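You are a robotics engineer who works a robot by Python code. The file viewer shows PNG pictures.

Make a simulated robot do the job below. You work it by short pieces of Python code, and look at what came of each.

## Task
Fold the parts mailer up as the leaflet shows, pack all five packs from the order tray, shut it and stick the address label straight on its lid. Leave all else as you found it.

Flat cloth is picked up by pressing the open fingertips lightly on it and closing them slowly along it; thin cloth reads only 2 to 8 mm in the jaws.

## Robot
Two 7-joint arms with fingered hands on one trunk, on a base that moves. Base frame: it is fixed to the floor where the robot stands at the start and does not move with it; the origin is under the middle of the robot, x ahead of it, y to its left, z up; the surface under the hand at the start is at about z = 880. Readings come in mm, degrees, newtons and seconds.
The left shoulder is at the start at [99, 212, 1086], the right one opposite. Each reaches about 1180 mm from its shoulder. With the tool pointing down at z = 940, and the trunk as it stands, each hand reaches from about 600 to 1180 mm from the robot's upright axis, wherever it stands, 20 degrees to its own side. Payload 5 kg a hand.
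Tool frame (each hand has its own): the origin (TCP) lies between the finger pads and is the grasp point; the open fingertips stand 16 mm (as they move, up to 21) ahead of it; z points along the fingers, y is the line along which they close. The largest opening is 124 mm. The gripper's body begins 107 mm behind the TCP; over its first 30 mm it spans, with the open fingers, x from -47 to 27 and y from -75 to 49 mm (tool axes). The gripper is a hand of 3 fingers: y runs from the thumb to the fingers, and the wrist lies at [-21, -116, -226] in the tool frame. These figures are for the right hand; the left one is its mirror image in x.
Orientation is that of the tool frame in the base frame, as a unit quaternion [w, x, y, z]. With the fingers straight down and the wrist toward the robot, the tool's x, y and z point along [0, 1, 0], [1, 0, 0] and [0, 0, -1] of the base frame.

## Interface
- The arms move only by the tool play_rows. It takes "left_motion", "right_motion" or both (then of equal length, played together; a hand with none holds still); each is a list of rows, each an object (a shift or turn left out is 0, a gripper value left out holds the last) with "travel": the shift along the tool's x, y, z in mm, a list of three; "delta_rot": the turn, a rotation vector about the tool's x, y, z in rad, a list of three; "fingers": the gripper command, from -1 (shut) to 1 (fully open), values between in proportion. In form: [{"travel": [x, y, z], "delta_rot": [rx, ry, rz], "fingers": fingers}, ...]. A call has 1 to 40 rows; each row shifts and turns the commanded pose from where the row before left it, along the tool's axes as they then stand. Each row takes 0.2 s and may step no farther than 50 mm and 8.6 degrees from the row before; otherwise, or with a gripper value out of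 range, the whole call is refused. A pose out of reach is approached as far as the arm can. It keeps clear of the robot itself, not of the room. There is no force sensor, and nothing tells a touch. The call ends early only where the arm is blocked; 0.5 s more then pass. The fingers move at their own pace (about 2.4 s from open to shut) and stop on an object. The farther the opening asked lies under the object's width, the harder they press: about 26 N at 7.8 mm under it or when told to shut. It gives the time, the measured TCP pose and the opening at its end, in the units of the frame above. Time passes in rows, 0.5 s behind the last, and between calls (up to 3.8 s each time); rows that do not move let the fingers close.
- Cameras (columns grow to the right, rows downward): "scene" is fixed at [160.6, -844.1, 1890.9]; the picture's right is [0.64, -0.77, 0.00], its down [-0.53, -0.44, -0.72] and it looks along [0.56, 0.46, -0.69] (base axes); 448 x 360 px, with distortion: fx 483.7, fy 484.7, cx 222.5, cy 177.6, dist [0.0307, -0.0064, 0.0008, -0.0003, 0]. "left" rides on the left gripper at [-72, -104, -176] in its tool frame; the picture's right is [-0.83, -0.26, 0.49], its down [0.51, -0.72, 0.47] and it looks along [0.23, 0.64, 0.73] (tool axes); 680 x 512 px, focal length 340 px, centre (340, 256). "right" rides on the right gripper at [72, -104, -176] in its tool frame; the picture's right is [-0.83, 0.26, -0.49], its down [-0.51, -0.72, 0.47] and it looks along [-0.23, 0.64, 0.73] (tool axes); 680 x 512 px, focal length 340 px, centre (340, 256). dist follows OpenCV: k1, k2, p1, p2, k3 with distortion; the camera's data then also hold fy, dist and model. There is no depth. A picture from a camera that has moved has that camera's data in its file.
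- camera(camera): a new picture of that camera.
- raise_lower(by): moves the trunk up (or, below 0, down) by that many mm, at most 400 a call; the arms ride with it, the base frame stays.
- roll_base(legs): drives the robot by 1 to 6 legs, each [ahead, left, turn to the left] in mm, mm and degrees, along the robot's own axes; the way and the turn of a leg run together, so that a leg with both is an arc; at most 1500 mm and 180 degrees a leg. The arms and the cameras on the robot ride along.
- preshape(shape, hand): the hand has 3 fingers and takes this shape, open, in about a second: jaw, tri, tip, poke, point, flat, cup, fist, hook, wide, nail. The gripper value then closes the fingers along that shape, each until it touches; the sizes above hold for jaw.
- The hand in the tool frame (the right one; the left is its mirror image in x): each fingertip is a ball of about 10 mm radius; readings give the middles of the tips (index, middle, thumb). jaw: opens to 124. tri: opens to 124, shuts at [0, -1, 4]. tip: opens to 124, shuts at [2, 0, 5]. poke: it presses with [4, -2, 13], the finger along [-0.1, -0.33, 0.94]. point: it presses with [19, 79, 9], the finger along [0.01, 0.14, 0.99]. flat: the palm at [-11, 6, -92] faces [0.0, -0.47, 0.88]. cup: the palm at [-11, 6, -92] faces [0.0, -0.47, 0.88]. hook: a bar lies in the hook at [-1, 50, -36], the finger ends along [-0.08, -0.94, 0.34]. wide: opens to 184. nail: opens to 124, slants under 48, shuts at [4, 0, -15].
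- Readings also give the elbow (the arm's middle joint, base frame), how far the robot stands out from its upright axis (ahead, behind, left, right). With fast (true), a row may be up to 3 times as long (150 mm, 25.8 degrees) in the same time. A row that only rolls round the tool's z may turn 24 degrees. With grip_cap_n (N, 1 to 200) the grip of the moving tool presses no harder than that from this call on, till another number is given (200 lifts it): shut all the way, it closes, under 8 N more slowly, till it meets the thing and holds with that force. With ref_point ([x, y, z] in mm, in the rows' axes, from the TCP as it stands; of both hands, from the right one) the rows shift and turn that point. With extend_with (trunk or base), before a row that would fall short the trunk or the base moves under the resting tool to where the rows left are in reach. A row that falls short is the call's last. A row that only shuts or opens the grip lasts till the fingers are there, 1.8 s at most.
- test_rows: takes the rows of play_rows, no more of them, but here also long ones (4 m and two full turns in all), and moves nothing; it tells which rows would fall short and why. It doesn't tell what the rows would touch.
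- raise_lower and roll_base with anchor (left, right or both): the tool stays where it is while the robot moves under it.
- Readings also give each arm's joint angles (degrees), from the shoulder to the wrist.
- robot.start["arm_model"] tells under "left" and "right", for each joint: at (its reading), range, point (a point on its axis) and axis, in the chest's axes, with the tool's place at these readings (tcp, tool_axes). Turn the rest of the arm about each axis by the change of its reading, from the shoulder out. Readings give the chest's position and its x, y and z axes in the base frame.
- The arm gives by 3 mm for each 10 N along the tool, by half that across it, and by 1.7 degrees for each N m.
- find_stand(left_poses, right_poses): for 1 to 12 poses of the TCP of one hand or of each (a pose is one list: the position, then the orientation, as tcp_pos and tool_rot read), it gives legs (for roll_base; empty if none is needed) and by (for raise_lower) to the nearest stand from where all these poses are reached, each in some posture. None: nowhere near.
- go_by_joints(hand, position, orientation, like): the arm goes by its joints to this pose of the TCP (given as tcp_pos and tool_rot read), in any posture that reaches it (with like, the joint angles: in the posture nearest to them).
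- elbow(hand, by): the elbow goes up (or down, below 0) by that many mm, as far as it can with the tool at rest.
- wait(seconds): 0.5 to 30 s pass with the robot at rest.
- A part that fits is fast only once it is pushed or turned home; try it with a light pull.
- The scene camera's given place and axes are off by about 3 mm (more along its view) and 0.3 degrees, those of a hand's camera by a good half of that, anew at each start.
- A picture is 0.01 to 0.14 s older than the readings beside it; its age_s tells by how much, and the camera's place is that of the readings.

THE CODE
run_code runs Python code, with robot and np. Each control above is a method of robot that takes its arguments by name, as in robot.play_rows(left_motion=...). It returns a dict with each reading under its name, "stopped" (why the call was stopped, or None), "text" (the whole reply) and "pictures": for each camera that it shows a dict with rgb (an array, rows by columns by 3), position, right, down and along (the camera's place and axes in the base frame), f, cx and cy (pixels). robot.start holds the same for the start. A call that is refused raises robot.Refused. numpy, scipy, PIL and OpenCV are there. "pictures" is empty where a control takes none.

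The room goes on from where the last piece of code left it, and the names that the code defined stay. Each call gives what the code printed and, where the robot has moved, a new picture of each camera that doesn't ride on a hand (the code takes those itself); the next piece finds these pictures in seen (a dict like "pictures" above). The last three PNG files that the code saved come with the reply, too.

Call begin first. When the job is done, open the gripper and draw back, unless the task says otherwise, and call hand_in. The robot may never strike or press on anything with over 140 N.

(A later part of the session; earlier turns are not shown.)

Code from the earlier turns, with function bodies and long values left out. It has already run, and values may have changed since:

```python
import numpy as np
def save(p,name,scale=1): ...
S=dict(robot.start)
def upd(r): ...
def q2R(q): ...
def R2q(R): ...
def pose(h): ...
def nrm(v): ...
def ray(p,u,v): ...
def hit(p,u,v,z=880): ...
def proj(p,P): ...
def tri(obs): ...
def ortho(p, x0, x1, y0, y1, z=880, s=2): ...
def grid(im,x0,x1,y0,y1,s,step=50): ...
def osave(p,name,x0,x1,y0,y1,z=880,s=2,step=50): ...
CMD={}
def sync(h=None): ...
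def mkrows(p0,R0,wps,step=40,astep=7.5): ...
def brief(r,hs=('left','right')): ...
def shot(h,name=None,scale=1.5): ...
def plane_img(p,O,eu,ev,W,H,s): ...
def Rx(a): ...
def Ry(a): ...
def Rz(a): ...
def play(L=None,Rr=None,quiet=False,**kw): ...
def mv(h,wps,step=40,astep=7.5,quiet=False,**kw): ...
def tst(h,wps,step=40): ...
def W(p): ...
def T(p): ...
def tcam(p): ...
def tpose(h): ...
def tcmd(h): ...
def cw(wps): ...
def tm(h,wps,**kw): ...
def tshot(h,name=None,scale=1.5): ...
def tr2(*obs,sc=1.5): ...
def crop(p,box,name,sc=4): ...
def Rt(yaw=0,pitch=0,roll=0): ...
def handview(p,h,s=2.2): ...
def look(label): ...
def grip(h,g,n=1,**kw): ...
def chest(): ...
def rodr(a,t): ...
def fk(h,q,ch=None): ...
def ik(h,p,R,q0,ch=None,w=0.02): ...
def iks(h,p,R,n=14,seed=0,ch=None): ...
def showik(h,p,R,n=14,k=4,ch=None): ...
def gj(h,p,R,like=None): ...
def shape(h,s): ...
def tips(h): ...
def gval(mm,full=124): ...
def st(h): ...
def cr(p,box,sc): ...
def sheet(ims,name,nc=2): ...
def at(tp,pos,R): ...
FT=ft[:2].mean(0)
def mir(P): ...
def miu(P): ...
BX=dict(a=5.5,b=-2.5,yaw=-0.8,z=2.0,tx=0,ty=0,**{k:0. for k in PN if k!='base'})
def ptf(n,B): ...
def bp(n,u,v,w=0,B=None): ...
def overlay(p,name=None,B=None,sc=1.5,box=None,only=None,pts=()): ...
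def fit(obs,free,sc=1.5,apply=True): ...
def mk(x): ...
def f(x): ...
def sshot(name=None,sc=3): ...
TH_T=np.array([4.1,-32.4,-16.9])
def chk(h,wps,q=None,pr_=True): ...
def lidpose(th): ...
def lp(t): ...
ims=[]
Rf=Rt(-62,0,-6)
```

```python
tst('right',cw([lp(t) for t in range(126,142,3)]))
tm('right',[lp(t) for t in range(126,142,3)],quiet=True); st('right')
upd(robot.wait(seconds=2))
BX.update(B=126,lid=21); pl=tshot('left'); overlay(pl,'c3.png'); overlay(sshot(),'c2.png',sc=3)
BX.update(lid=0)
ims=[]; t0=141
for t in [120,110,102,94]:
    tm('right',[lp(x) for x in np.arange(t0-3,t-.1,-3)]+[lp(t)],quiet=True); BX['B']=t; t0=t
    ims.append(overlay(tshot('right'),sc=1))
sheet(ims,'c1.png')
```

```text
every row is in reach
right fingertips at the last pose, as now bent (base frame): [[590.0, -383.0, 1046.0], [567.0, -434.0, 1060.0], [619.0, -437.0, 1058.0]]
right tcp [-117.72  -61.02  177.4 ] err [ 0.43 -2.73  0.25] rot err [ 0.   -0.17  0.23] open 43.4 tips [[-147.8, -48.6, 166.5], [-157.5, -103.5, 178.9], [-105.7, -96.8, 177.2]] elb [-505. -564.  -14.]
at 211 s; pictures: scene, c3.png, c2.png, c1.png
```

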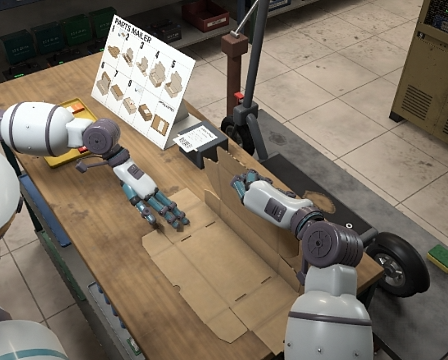

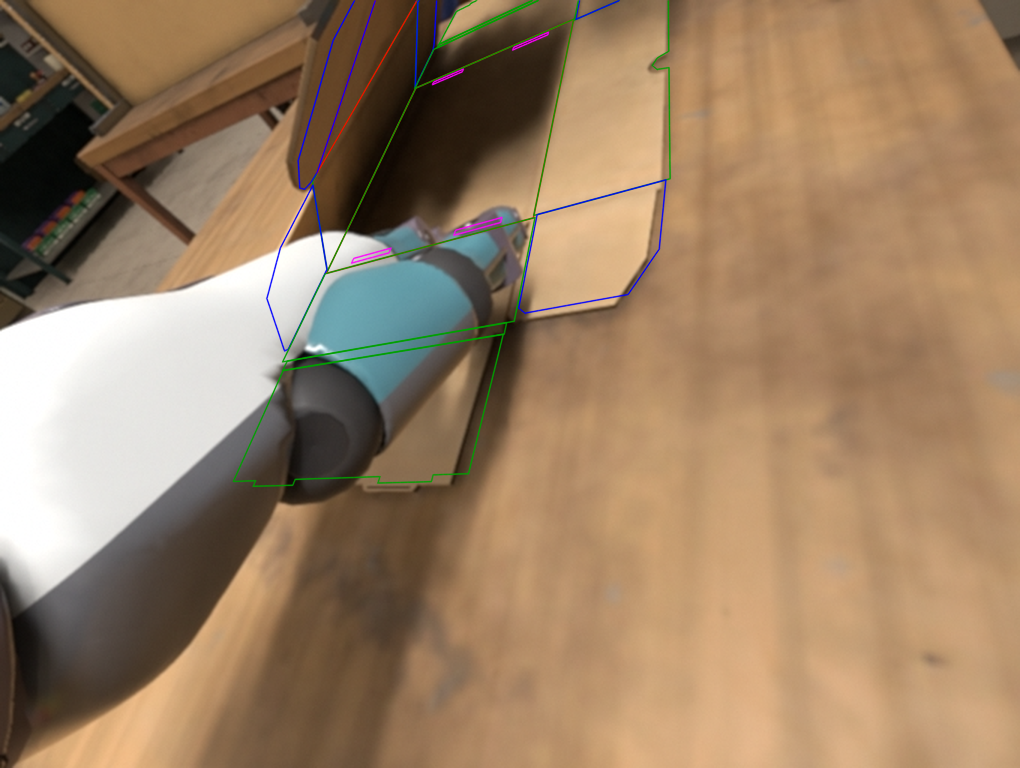

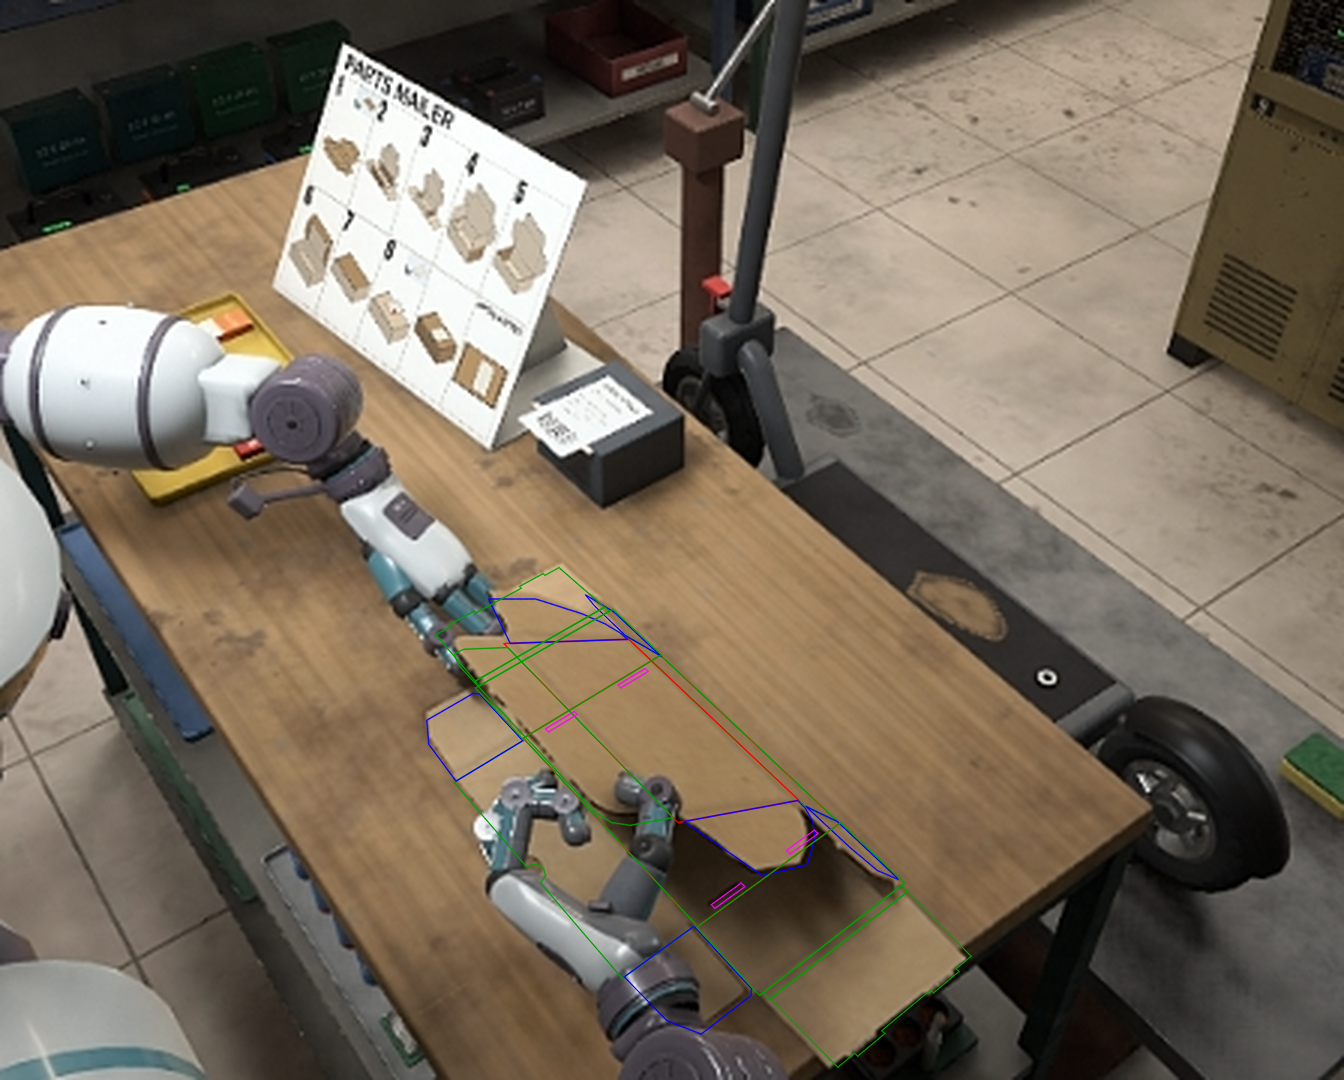

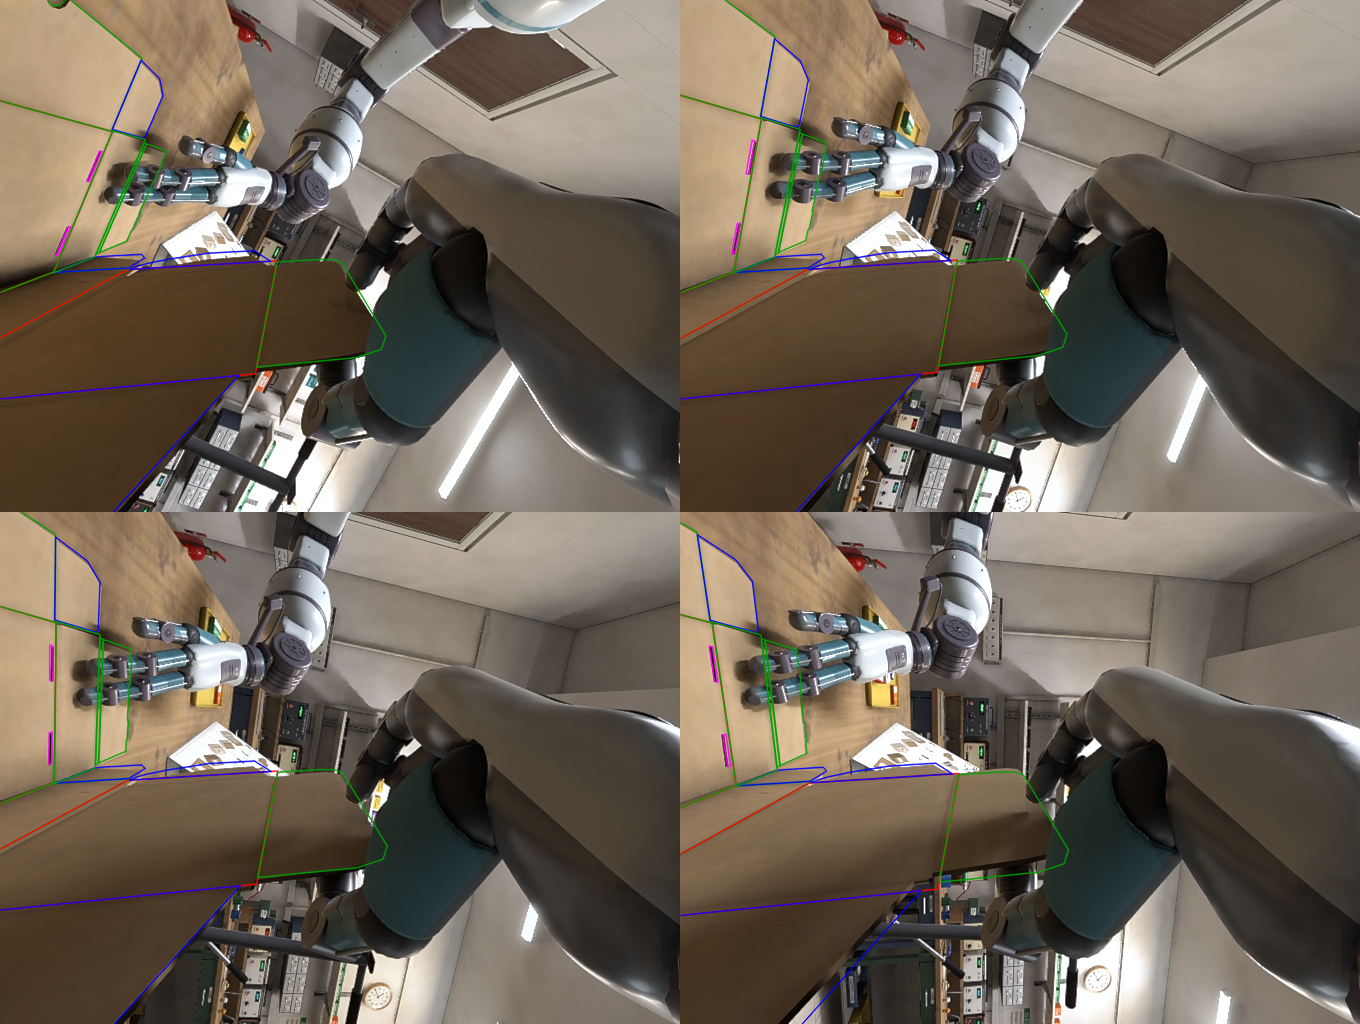

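```python
p,R=lp(96)
tm('right',[(p,R),(p+[0,-40,10],R),(p+[0,-110,30],R)],quiet=True,step=15)
tm('right',[([-40,-260,200],Rt(60,25))],quiet=True); st('right')
upd(robot.wait(seconds=1))
BX.update(B=90,lid=12)
pr=tshot('right'); overlay(pr,'c1.png'); ps=sshot(); overlay(ps,'c2.png',sc=3)
```

```text
right tcp [ -39.24 -261.75  200.1 ] err [ 0.76 -1.75  0.1 ] rot err [-0.01  0.   -0.11] open 42.5 tips [[-30.0, -241.5, 226.2], [-42.6, -293.2, 249.8], [-60.6, -291.4, 202.2]] elb [-486. -685.  281.]
at 217 s; pictures: scene, c1.png, c2.png
```

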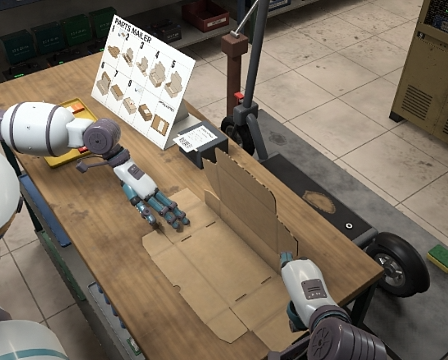

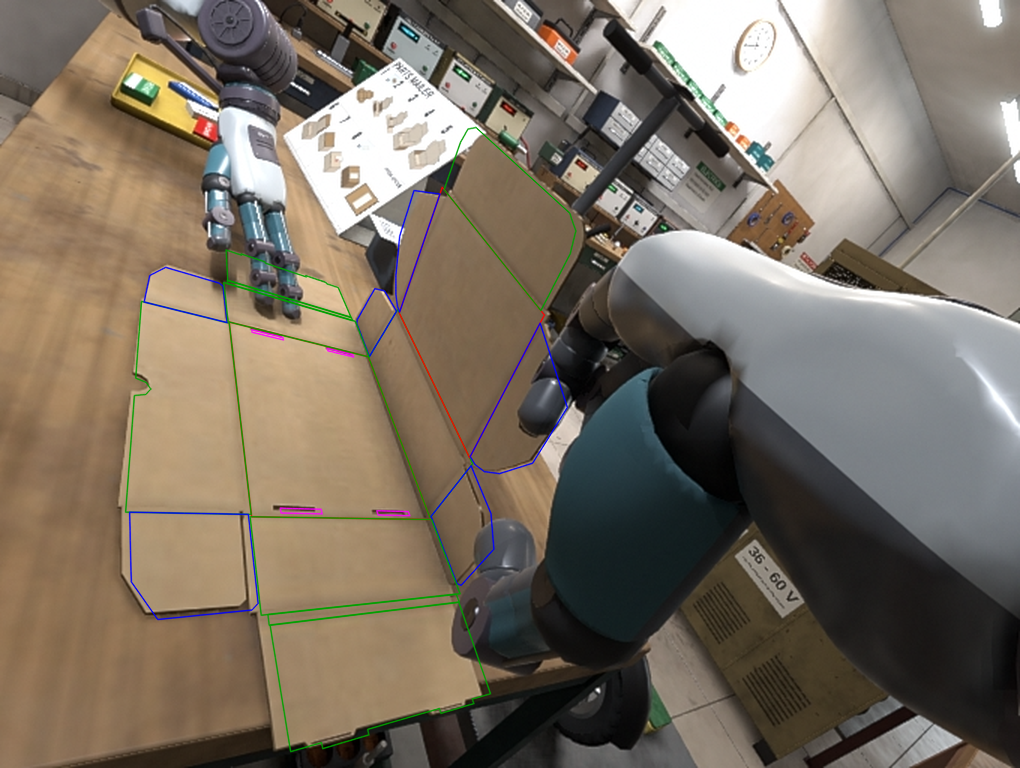

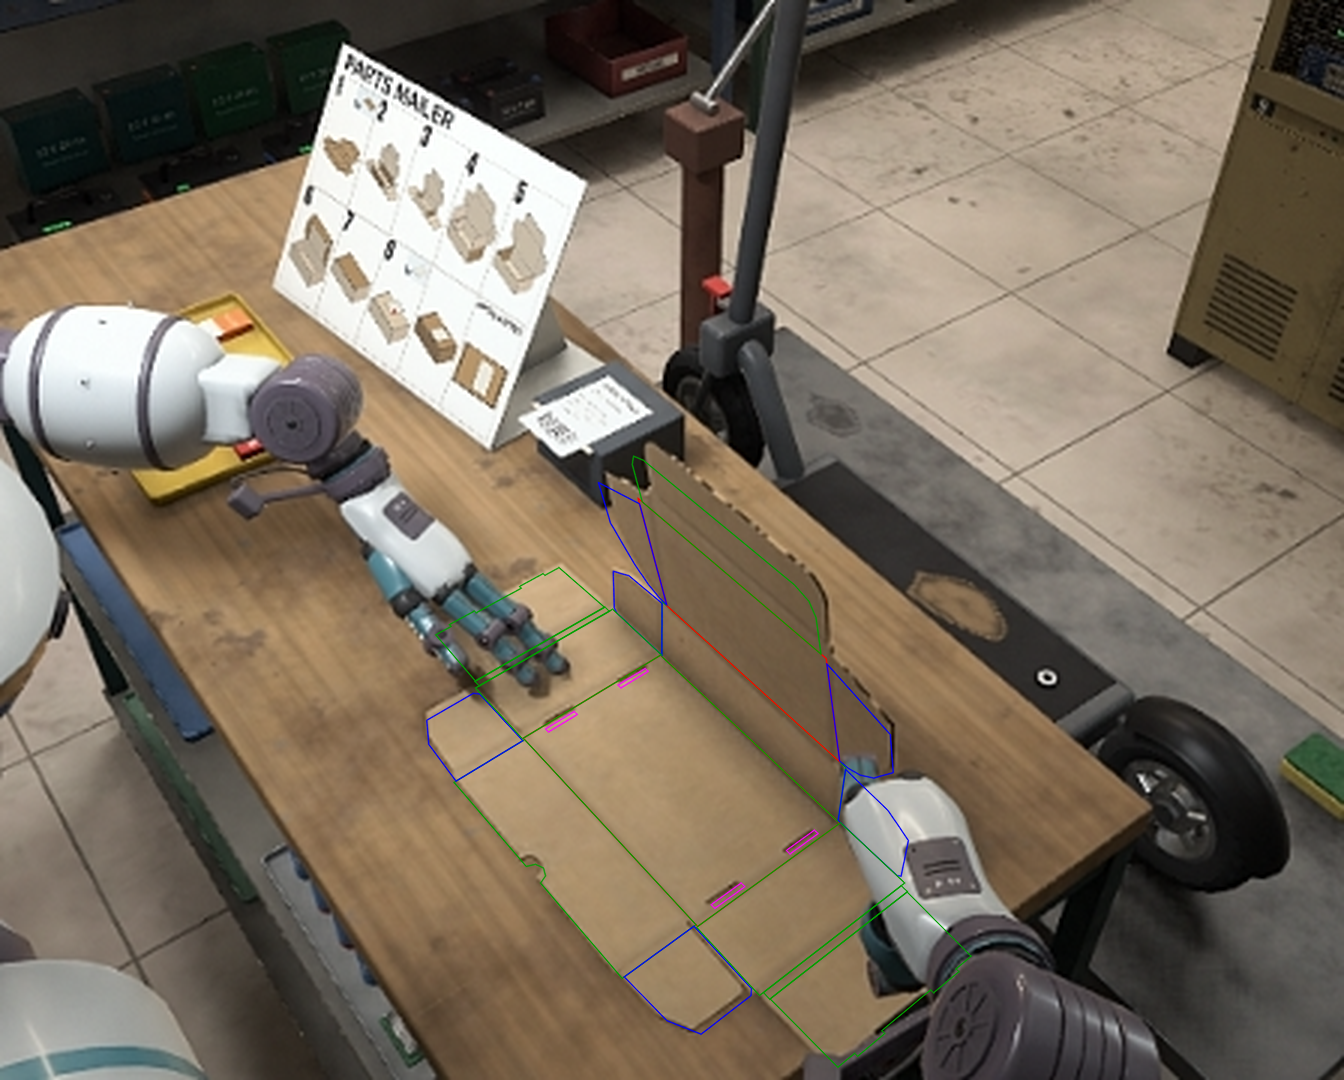

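```python
BX.update(B=90,lid=8)
def tm2(wl,wr,step=40,astep=7.5,quiet=True,**kw):
    L=[];Rr=[];cl=CMD['left'];cr_=CMD['right']
    for a,b in zip(cw(wl),cw(wr)):
        n=max(len(mkrows(*cl,[a],step,astep)[0]),len(mkrows(*cr_,[b],step,astep)[0]))
        a=list(a)+[None]*(3-len(a)); b=list(b)+[None]*(3-len(b))
        r1,p,R=mkrows(*cl,[(a[0],a[1],a[2],n)],step,astep); cl=(p,R)
        r2,p,R=mkrows(*cr_,[(b[0],b[1],b[2],n)],step,astep); cr_=(p,R)
        L+=r1;Rr+=r2
    r=play(L,Rr,quiet,**kw); CMD['left']=cl;CMD['right']=cr_
    for h in('left','right'):
        if r['stopped'] or np.linalg.norm(pose(h)[0]-CMD[h][0])>18: print('FELL SHORT',h,pose(h)[0]-CMD[h][0],r['text'][:200]); sync(h)
    return r
_tm=tm
def tm(h,wps,**kw):
    kw.setdefault('quiet',True)
    r=mv(h,cw(wps),**kw)
    if np.linalg.norm(pose(h)[0]-CMD[h][0])>18: print('FELL SHORT',h,pose(h)[0]-CMD[h][0],r['text'][:300]); sync(h)
    return r
tm('left',[(at(FT,[-25,200,110],Rf),Rf)])
r=upd(robot.roll_base(legs=[[-200,0,0]])); sync(); r=upd(robot.raise_lower(by=40)); sync(); print(chest()[0])
for h in('left','right'): shape(h,'jaw'); grip(h,gval(50),3); print(S[h+'_fingertips'])
RL=Rt(-25,-5); RR=Rt(25,-5)
IL=np.array(S['left_fingertips'][0]); IR=np.array(S['right_fingertips'][0])
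PL=bp('base',92,242,0); PR=bp('base',92,-238,0)
def Z(p,z): return np.array([p[0],p[1],z],float)
tm2([(at(IL,Z(PL,120)+[-60,20,0],RL),RL),(at(IL,Z(PL,40),RL),RL)],[(at(IR,Z(PR,120)+[-60,-20,0],RR),RR),(at(IR,Z(PR,40),RR),RR)])
st('left');st('right')
overlay(tshot('left'),'c1.png');overlay(tshot('right'),'c2.png')
```

```text
[-779.12    1.4   361.1 ]
[[-8.5, 34.5, 4.5], [16.2, 33.3, 4.7], [0.0, -36.5, 3.1]]
[[7.3, 34.5, 5.2], [-16.1, 34.6, 3.9], [0.5, -36.2, 2.7]]
left tcp [ 63.3  263.84  44.8 ] err [ 0.13 -0.84 -2.69] rot err [ 0.24  0.2  -0.06] open 50.9 tips [[90.5, 241.8, 37.1], [99.8, 264.7, 37.1], [30.1, 279.4, 45.1]] elb [-409.  480.  162.]
right tcp [  76.55 -260.37   45.5 ] err [-2.55 -2.32 -2.69] rot err [-0.11  0.36 -0.17] open 50.7 tips [[104.2, -239.5, 37.1], [114.2, -260.7, 38.4], [43.4, -275.2, 46.2]] elb [-401. -472.  179.]
at 232 s; pictures: scene, c1.png, c2.png
```

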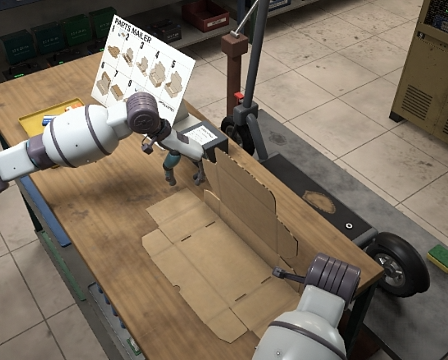

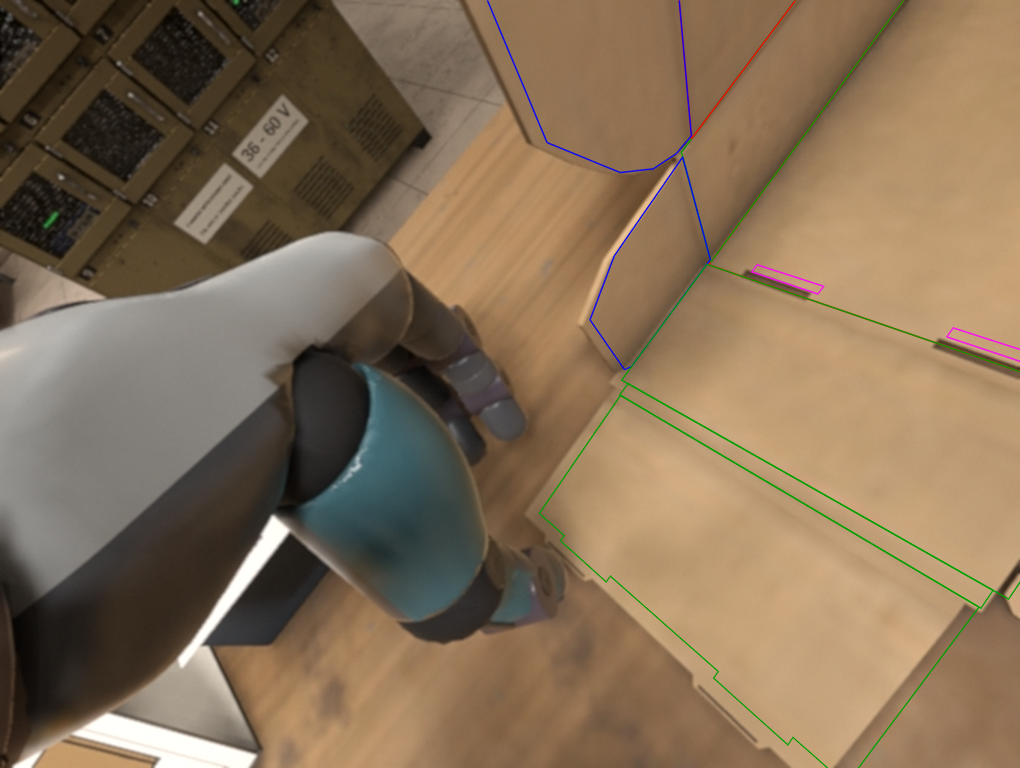

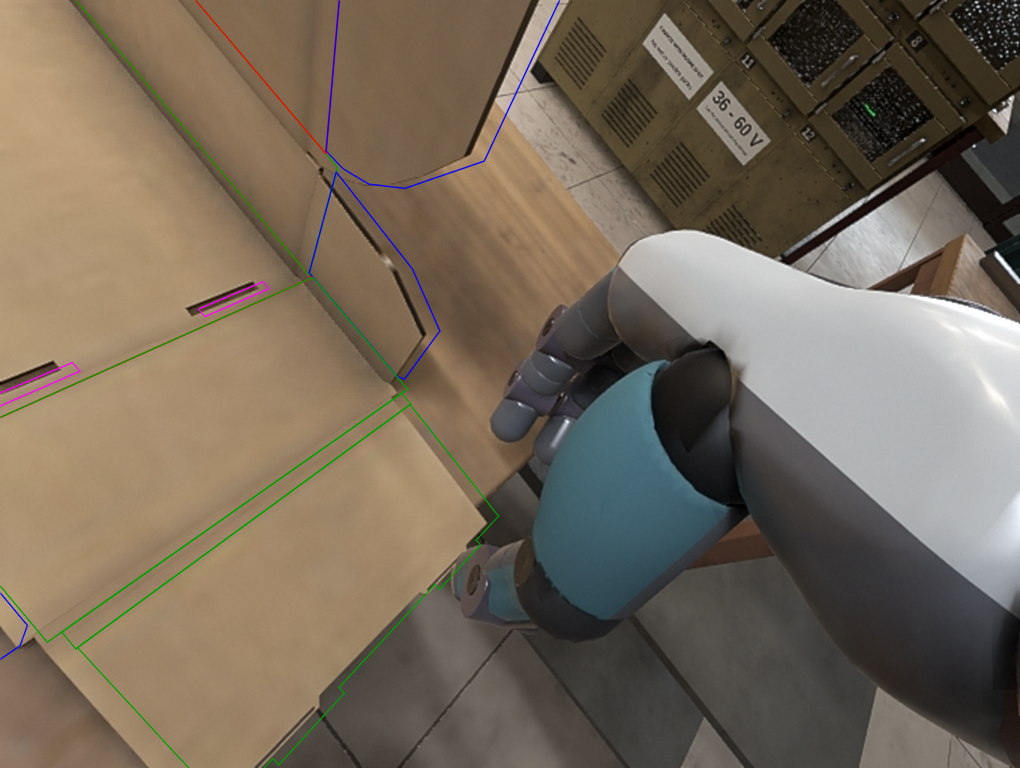

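```python
pl=tshot('left'); pr=tshot('right')
fit([(pl,'base',56,113,746,273),(pl,'base',24.5,113,809,296),(pl,'base',-24.5,113,936,344),(pl,'iL',71,270.5,527,513),(pr,'base',56,-113,255,287),(pr,'base',24.5,-113,189,311),(pr,'base',-24.5,-113,57,366),(pr,'iR',71,-270.5,486,523)],['a','b','yaw'])
PL=bp('base',92,242,0); PR=bp('base',92,-236,0)
def both(da,z): tm2([(at(IL,Z(PL,z)+[da,0,0],RL),RL)],[(at(IR,Z(PR,z)+[da,0,0],RR),RR)],step=8)
for z in (16,11,9):
    both(0,z); st('left');st('right')
both(-70,9); st('left');st('right')
BX['a']-=57; overlay(sshot(),'c2.png',sc=3)
```

```text
{'a': 5.6, 'b': 1.8, 'yaw': 0.5} res [[1.0, -2.0], [3.0, -1.0], [1.0, -4.0], [1.0, -3.0], [-1.0, -4.0], [-2.0, -1.0], [-1.0, -5.0], [-1.0, -1.0]]
left tcp [ 65.29 265.85  21.5 ] err [-2.8  -0.91 -1.99] rot err [ 0.24  0.2  -0.06] open 50.9 tips [[92.4, 243.8, 13.8], [101.8, 266.7, 13.8], [32.1, 281.4, 21.8]] elb [-413.  476.  154.]
right tcp [  70.24 -257.14   22.7 ] err [-1.91 -2.91 -1.49] rot err [-0.11  0.36 -0.17] open 50.7 tips [[97.9, -236.3, 14.3], [107.9, -257.4, 15.6], [37.1, -271.9, 23.4]] elb [-410. -474.  164.]
left tcp [ 67.88 267.08  18.6 ] err [-0.22  0.31  0.11] rot err [ 0.14 -0.03 -0.06] open 50.9 tips [[96.0, 245.7, 11.3], [104.4, 267.9, 11.0], [34.7, 282.6, 18.7]] elb [-413.  475.  150.]
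right tcp [  68.85 -256.03   20.  ] err [-3.3  -1.8   0.81] rot err [-0.11  0.36 -0.17] open 50.7 tips [[96.5, -235.2, 11.6], [106.5, -256.3, 12.9], [35.7, -270.8, 20.7]] elb [-408. -474.  164.]
left tcp [ 68.33 267.8   18.7 ] err [0.23 1.04 2.21] rot err [ 0.05 -0.11  0.04] open 49.9 tips [[94.5, 245.9, 10.7], [104.9, 268.7, 11.2], [35.1, 283.3, 18.7]] elb [-413.  475.  150.]
right tcp [  69.92 -255.78   19.8 ] err [-2.23 -1.55  2.61] rot err [-0.05  0.21 -0.17] open 50.7 tips [[97.6, -234.9, 11.5], [107.6, -256.1, 12.8], [36.8, -270.6, 20.4]] elb [-410. -473.  163.]
left tcp [ -1.29 267.99  19.1 ] err [0.62 1.23 2.61] rot err [-0.03 -0.19  0.15] open 50.7 tips [[25.0, 246.4, 11.2], [35.3, 268.9, 11.6], [-34.5, 283.4, 19.1]] elb [-462.  523.  139.]
right tcp [   0.24 -255.29   18.8 ] err [-1.91 -1.07  1.61] rot err [ 0.2  -0.05 -0.33] open 49.8 tips [[27.1, -233.3, 11.0], [38.6, -255.7, 10.6], [-31.7, -269.6, 18.7]] elb [-457. -522.  153.]
at 237 s; pictures: scene, c2.png
```

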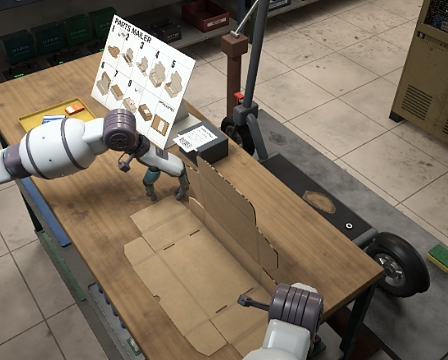

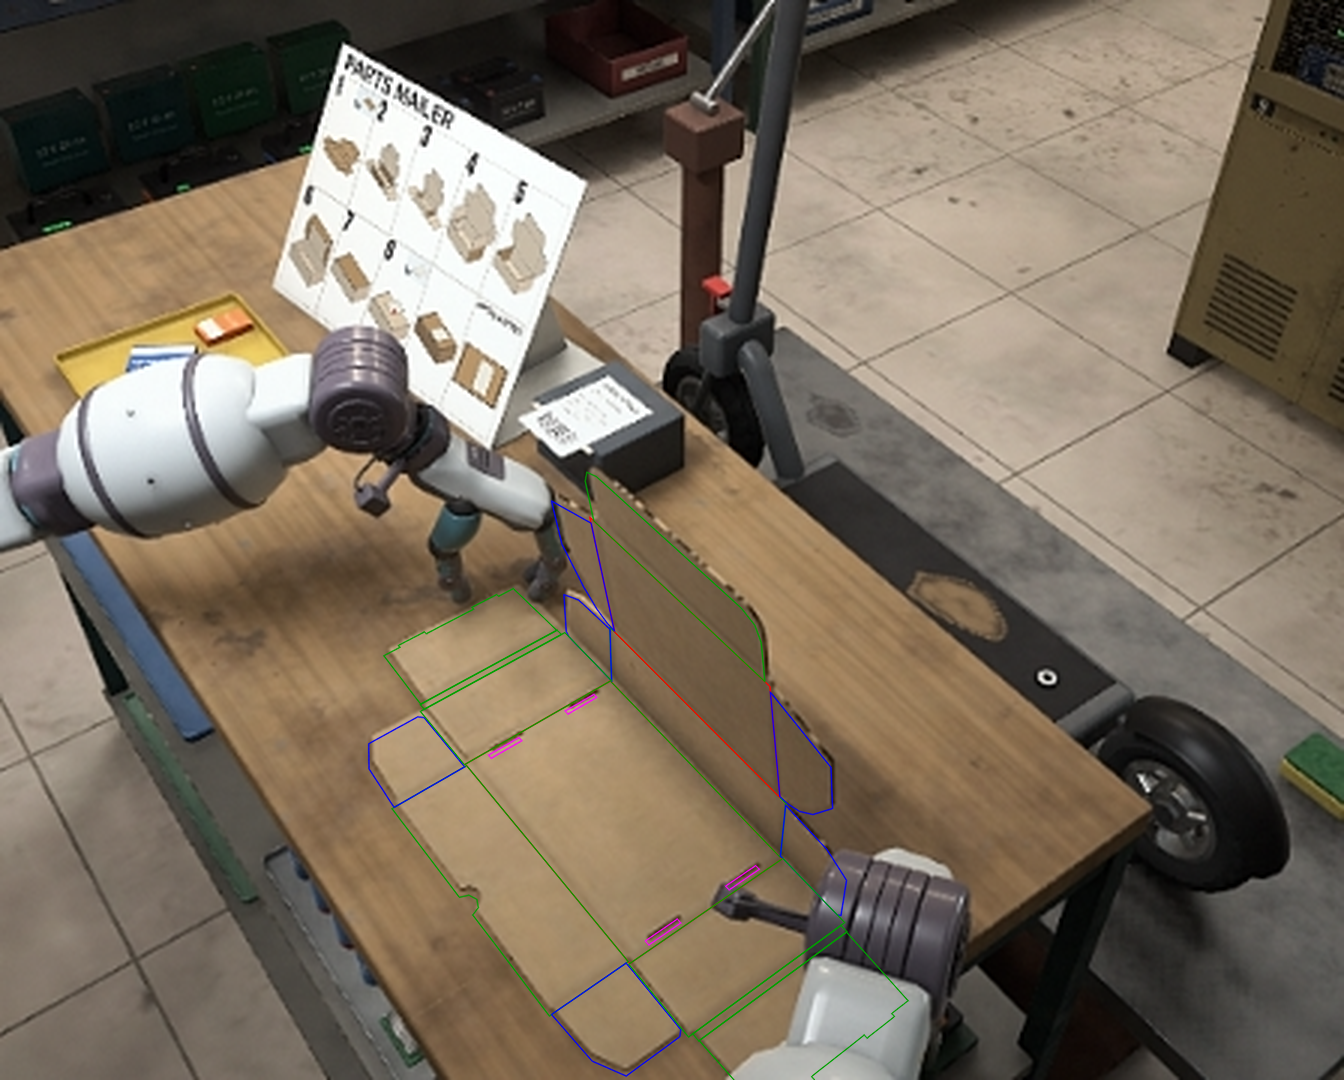

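```python
both(-193,9); st('left');st('right')
BX['a']=-172
both(-188,9); both(-185,60)
pl=tshot('left'); pr=tshot('right'); overlay(pl,'c1.png'); overlay(pr,'c2.png')
tm('right',[([-200,-330,160],Rt(25,0))])
tst('right',cw([([-500,-650,250],Rt(-20,-25))]))
```

```text
left tcp [-123.42  267.38   19.7 ] err [1.48 0.61 3.21] rot err [ 0.06 -0.11  0.14] open 50.9 tips [[-96.0, 245.3, 11.7], [-86.9, 268.3, 12.2], [-156.7, 282.8, 19.7]] elb [-545.  584.  140.]
right tcp [-121.06 -254.68   19.6 ] err [-0.21 -0.45  2.41] rot err [ 0.1  -0.   -0.33] open 50.3 tips [[-94.2, -232.7, 11.8], [-82.7, -255.1, 11.3], [-153.0, -269.0, 19.5]] elb [-537. -582.  152.]
every row is in reach
right fingertips at the last pose, as now bent (base frame): [[136.0, -897.0, 1112.0], [123.0, -917.0, 1112.0], [80.0, -869.0, 1143.0]]
at 245 s; pictures: scene, c1.png, c2.png
```

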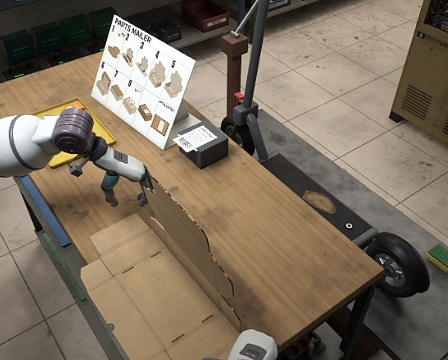

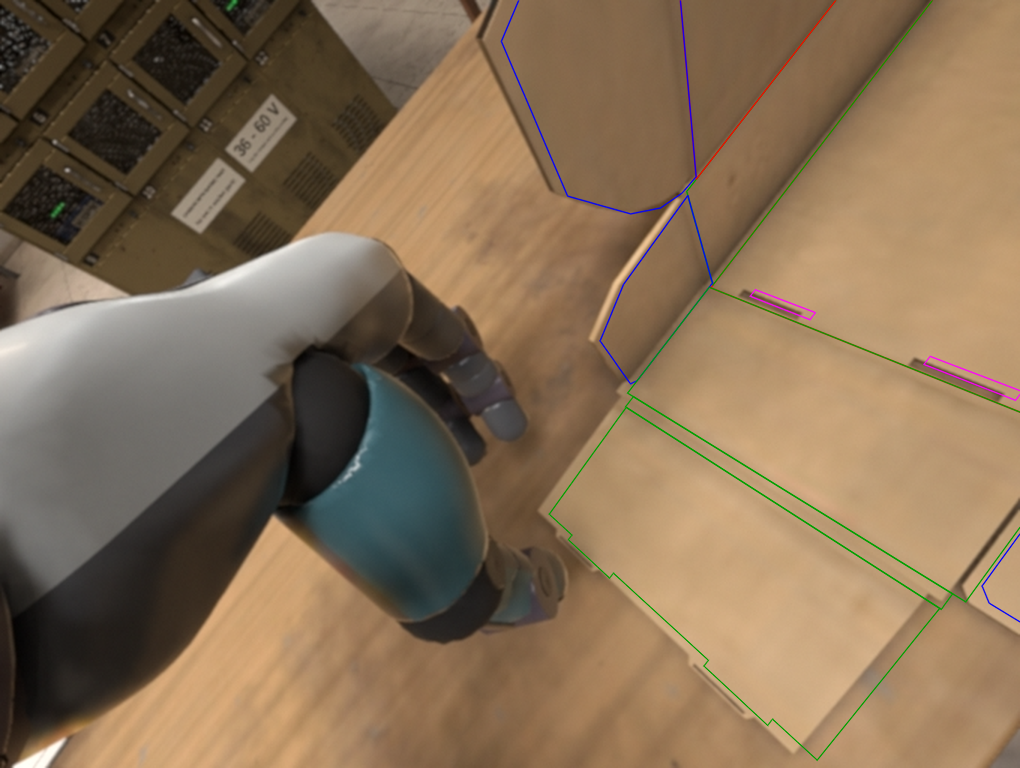

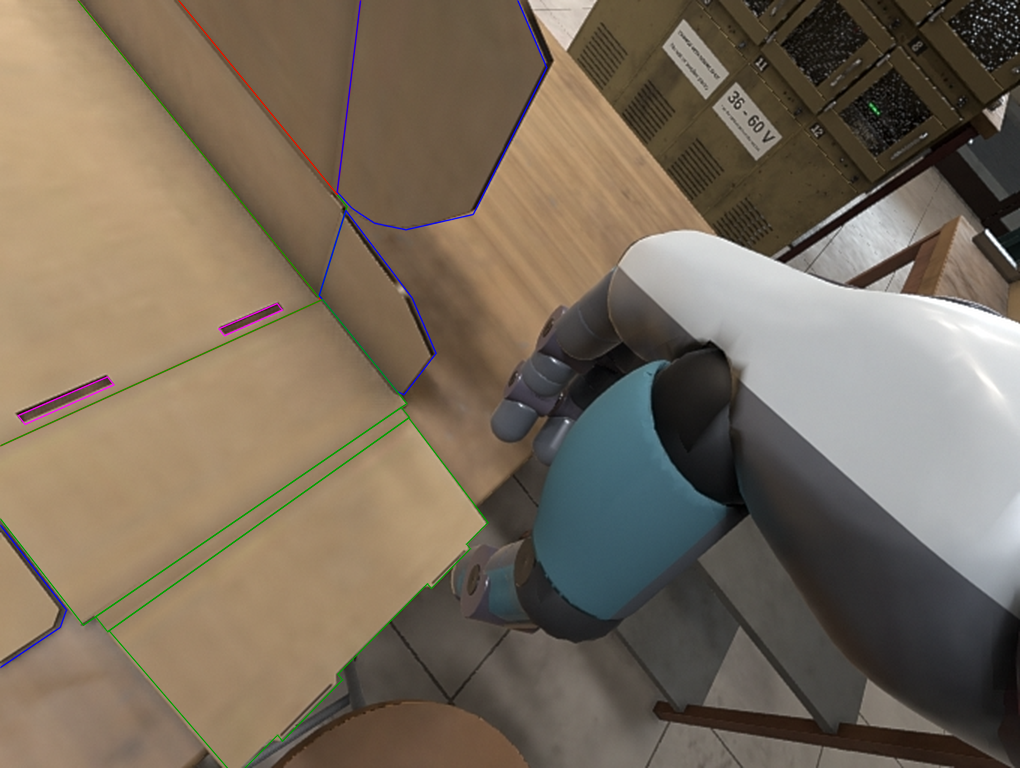

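```python
fit([(pl,'base',56,113,742,293),(pl,'base',24.5,113,800,315),(pl,'base',-24.5,113,913,362),(pl,'iL',71,270.5,540,510),(pl,'iL',-71,270.5,793,752),(pr,'base',56,-113,279,308),(pr,'base',24.5,-113,222,331),(pr,'base',-24.5,-113,110,380),(pr,'iR',71,-270.5,486,523)],['a','b','yaw'])
tst('right',cw([([-380,-400,220],Rt(70,-10)),([-480,-400,220],Rt(135,-10))]))
```

```text
{'a': -169.7, 'b': 3.7, 'yaw': -0.3} res [[2.0, -2.0], [2.0, -0.0], [0.0, -2.0], [-0.0, -2.0], [2.0, -2.0], [0.0, -4.0], [-1.0, -2.0], [-1.0, -4.0], [-1.0, -0.0]]
every row is in reach
right fingertips at the last pose, as now bent (base frame): [[161.0, -625.0, 1090.0], [181.0, -612.0, 1090.0], [203.0, -679.0, 1104.0]]
at 245 s; pictures: scene
```

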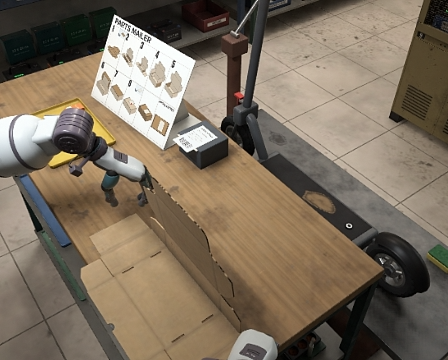

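```python
tm('right',[([-380,-400,220],Rt(70,-10)),([-480,-400,220],Rt(130,-10))]); st('right')
pb=tshot('right','r.png'); osave(pb,'o1.png',-2000,0,-1000,1000,-880,0.5,200)
```

```text
right tcp [-479.33 -401.33  220.8 ] err [ 0.67 -1.33  0.8 ] rot err [-0.03 -0.25  0.13] open 49.6 tips [[-505.7, -382.0, 210.3], [-489.2, -365.4, 210.1], [-457.1, -428.2, 223.9]] elb [-783. -687.  411.]
at 248 s; pictures: scene, r.png, o1.png
```

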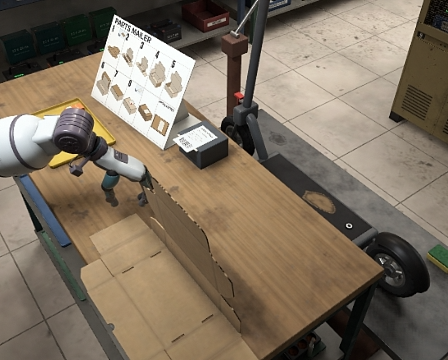

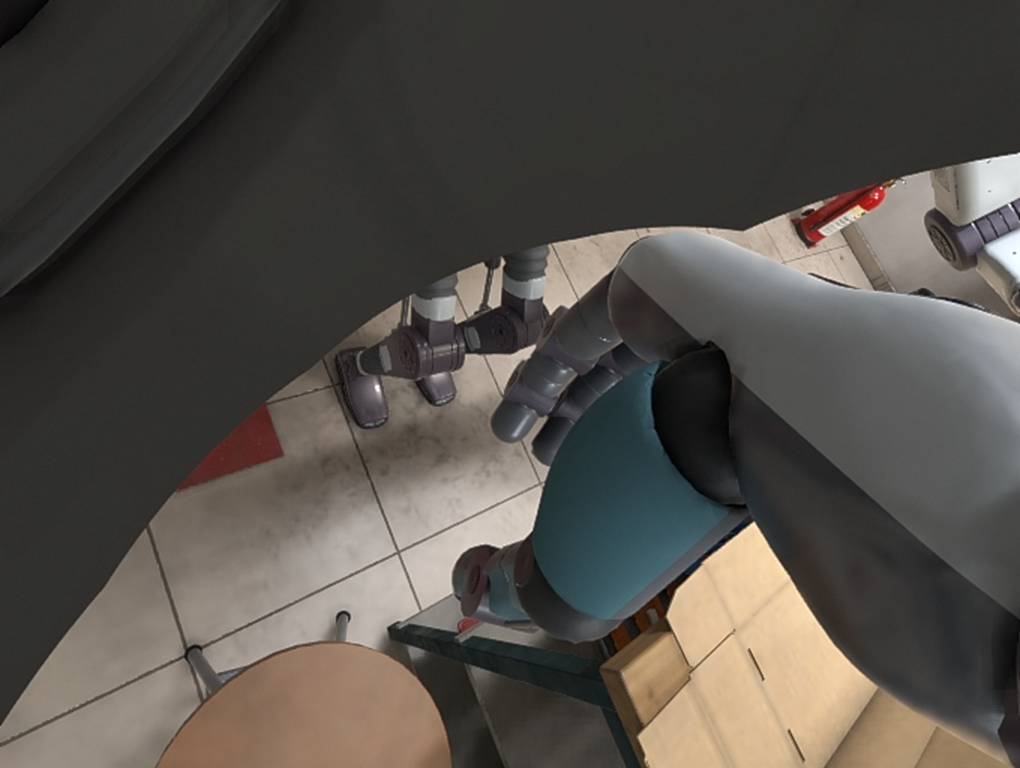

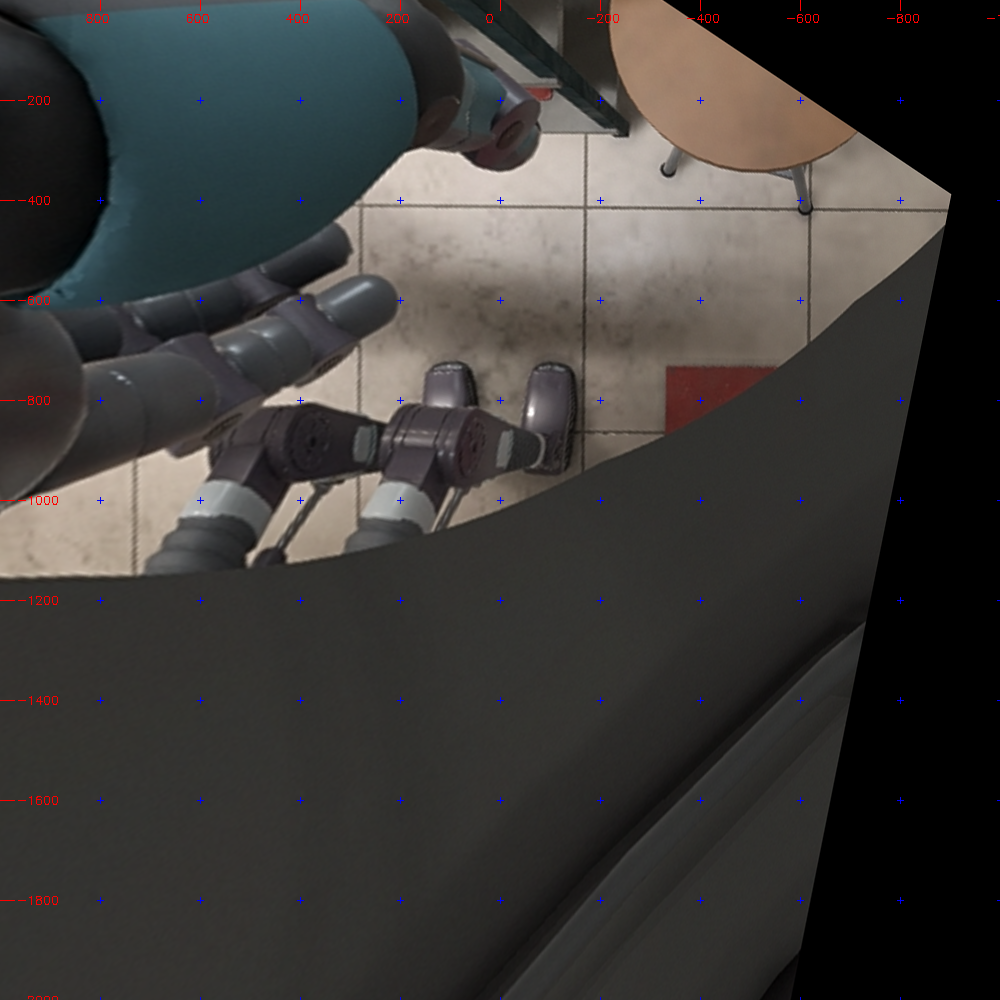

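```python
tm('right',[([-420,-420,220],Rt(110,22))]); st('right')
pb=tshot('right','r.png'); osave(pb,'o1.png',-2000,0,-1000,1000,-880,0.5,200)
```

```text
right tcp [-421.28 -421.31  220.4 ] err [-1.28 -1.31  0.4 ] rot err [ 0.15  0.55 -0.18] open 49.6 tips [[-439.4, -393.4, 228.7], [-418.2, -383.7, 229.4], [-411.1, -450.7, 204.3]] elb [-767. -689.  396.]
at 250 s; pictures: scene, r.png, o1.png
```

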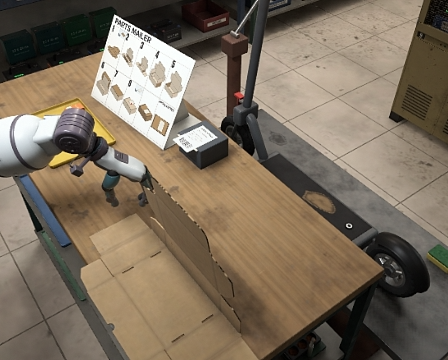

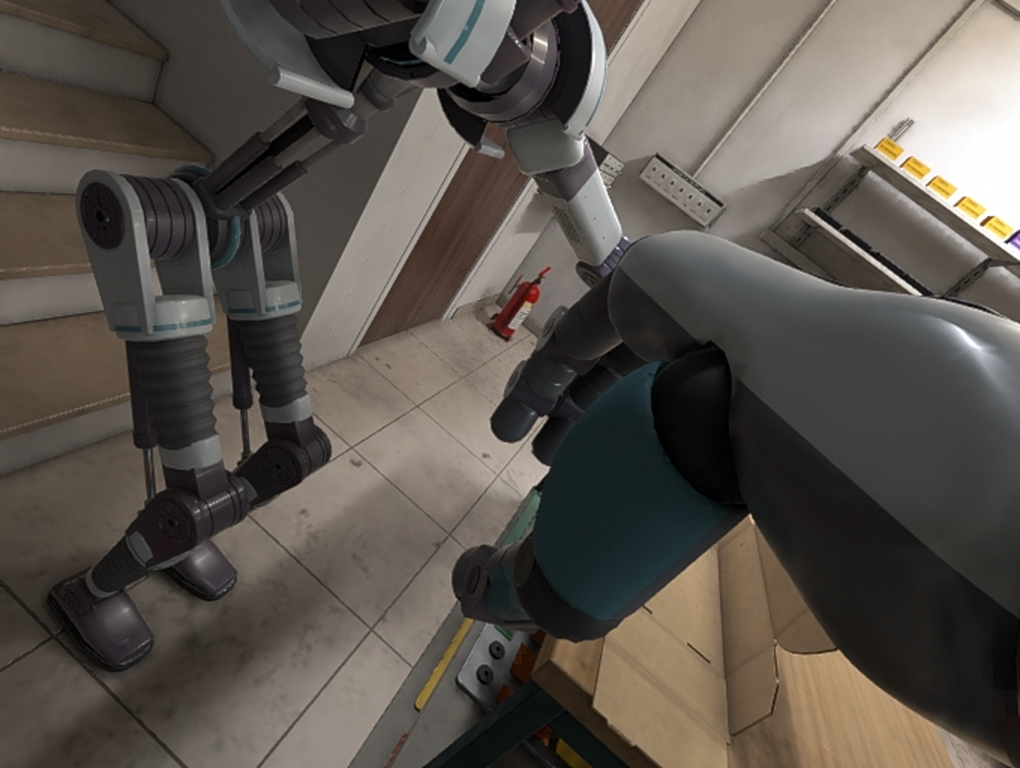

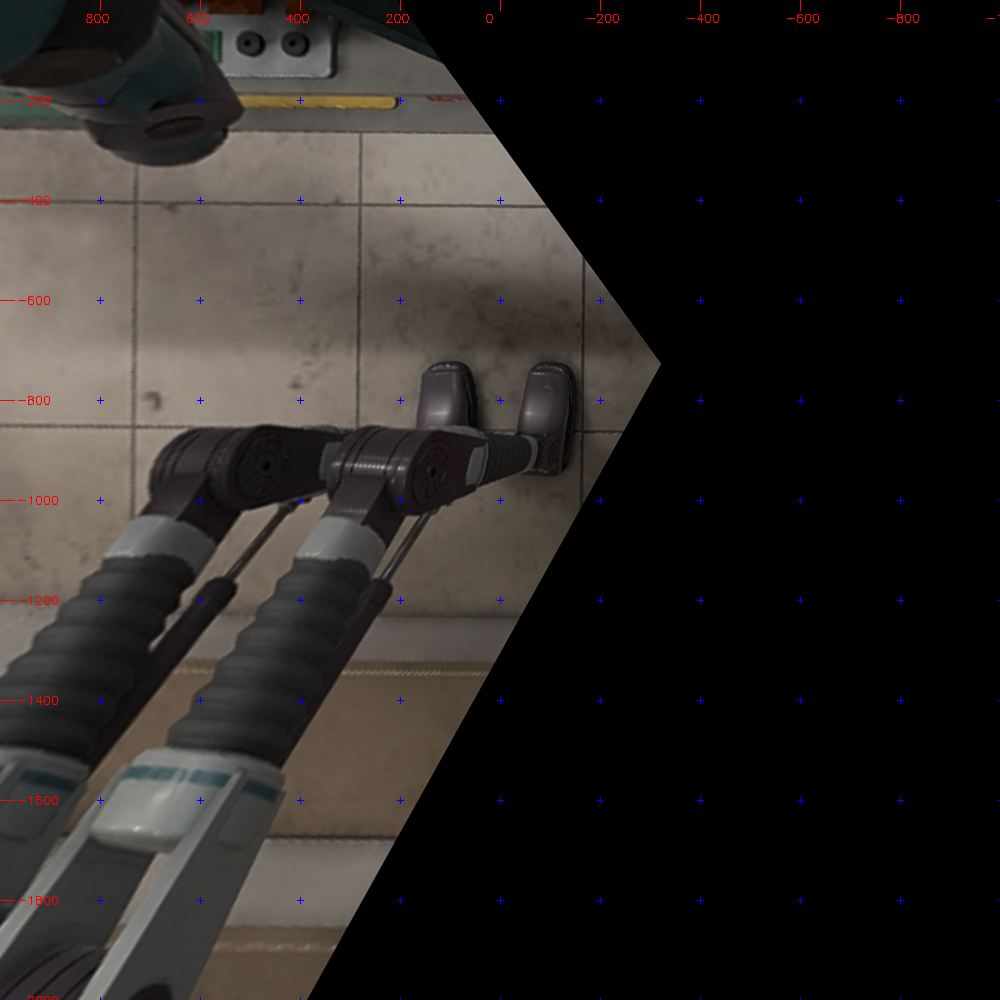

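```python
tm('right',[([-330,-330,170],Rt(40,15))])
tm('left',[([-130,280,130],Rt(-50,0))])
r=upd(robot.roll_base(legs=[[-100,0,0]])); print(r['stopped']); sync(); print(chest()[0],S['stands out'])
grip('left',1,3); shape('right','nail'); grip('right',gval(42),3); print(S['right_fingertips'])
RL=Rt(-75,1.2); P=bp('base',18,112,0)
tm('left',[(Z(P,110)+[0,40,0],RL),(Z(P,40),RL)]); st('left')
def fw(th,v=-30,r=55):
    B=dict(BX); B['F']=th
    P=bp('F',-77-r,v,-12.5,B); R=Rt(10,33-33*min(1,th/120))
    return at(TH_T,P,R),R
p,R=fw(0)
chk('right',[(p+[-40,0,60],R),(p+[-40,0,0],R)]+[fw(t) for t in range(0,136,30)])
tm('right',[(p+[-45,0,70],R)]); st('right')
overlay(tshot('left'),'c1.png');overlay(tshot('right'),'c2.png')
```

```text
None
[-876.41    0.91  361.9 ] [779.0, 260.0, 697.0, 739.0]
[[3.4, 32.0, -14.3], [-13.2, -3.4, -57.1], [2.9, -34.0, -16.3]]
left tcp [-152.61  117.85   41.  ] err [-1.55  2.2   1.  ] rot err [-0.01 -0.22  0.02] open 117.9 tips [[-143.6, 47.7, 38.6], [-118.2, 52.3, 37.2], [-171.1, 187.9, 37.1]] elb [-518.  463.  129.]
[-305.  -23.   53.] e 46.8 [-64. 138.  55. 137. 162.  83. -67.] elb [-491. -511.  320.] wr [-535. -111.  135.]
[-305.  -23.   -7.] e 31.0 [-64. 143.  50. 133. 162.  83. -62.] elb [-471. -484.  317.] wr [-528. -105.   93.]
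[-265.  -23.   -7.] e 35.9 [-64. 142.  52. 128. 162.  78. -61.] elb [-472. -486.  318.] wr [-489. -108.   88.]
[-264.  -23.   17.] e 77.3 [-64. 138.  54. 130. 162.  72. -63.] elb [-493. -514.  319.] wr [-486. -127.  103.]
[-249.  -23.   36.] e 111.4 [-39. 145.  30. 127. 162.  52. -37.] elb [-485. -474.  485.] wr [-431. -186.  152.]
[-225.  -24.   45.] e 133.8 [-33. 145.  27. 121. 162.  34. -29.] elb [-501. -475.  522.] wr [-375. -214.  187.]
[-198.  -24.   39.] e 151.1 [-32. 145.  28. 114. 162.  18. -25.] elb [-502. -474.  525.] wr [-320. -231.  202.]
FELL SHORT right [-132.28 -195.35   77.43] time_s: 265.0
left_tcp_pos: [623.1, -220.7, 921.3]
left_tool_rot: [0.01, 1.0, 0.014, 0.002]
left_opening: 117.9
left_shape: jaw
left_fingertips: [[-9.5, 70.0, 3.9], [16.2, 72.1, 5.5], [0.3, -72.5, 2.3]]
left_joint angles: [80.4, 35.3, -42.8, 90.0, 80.9, -79.3, -36.2]
left_elbow: [348.7, 201.6, 1010.
right tcp [-394.08 -243.8   140.4 ] err [0. 0. 0.] rot err [0. 0. 0.] open 42.7 tips [[-376.1, -227.9, 165.2], [-406.7, -266.0, 193.3], [-426.6, -259.5, 144.7]] elb [-730. -549.  667.]
at 266 s; pictures: scene, c1.png, c2.png
```

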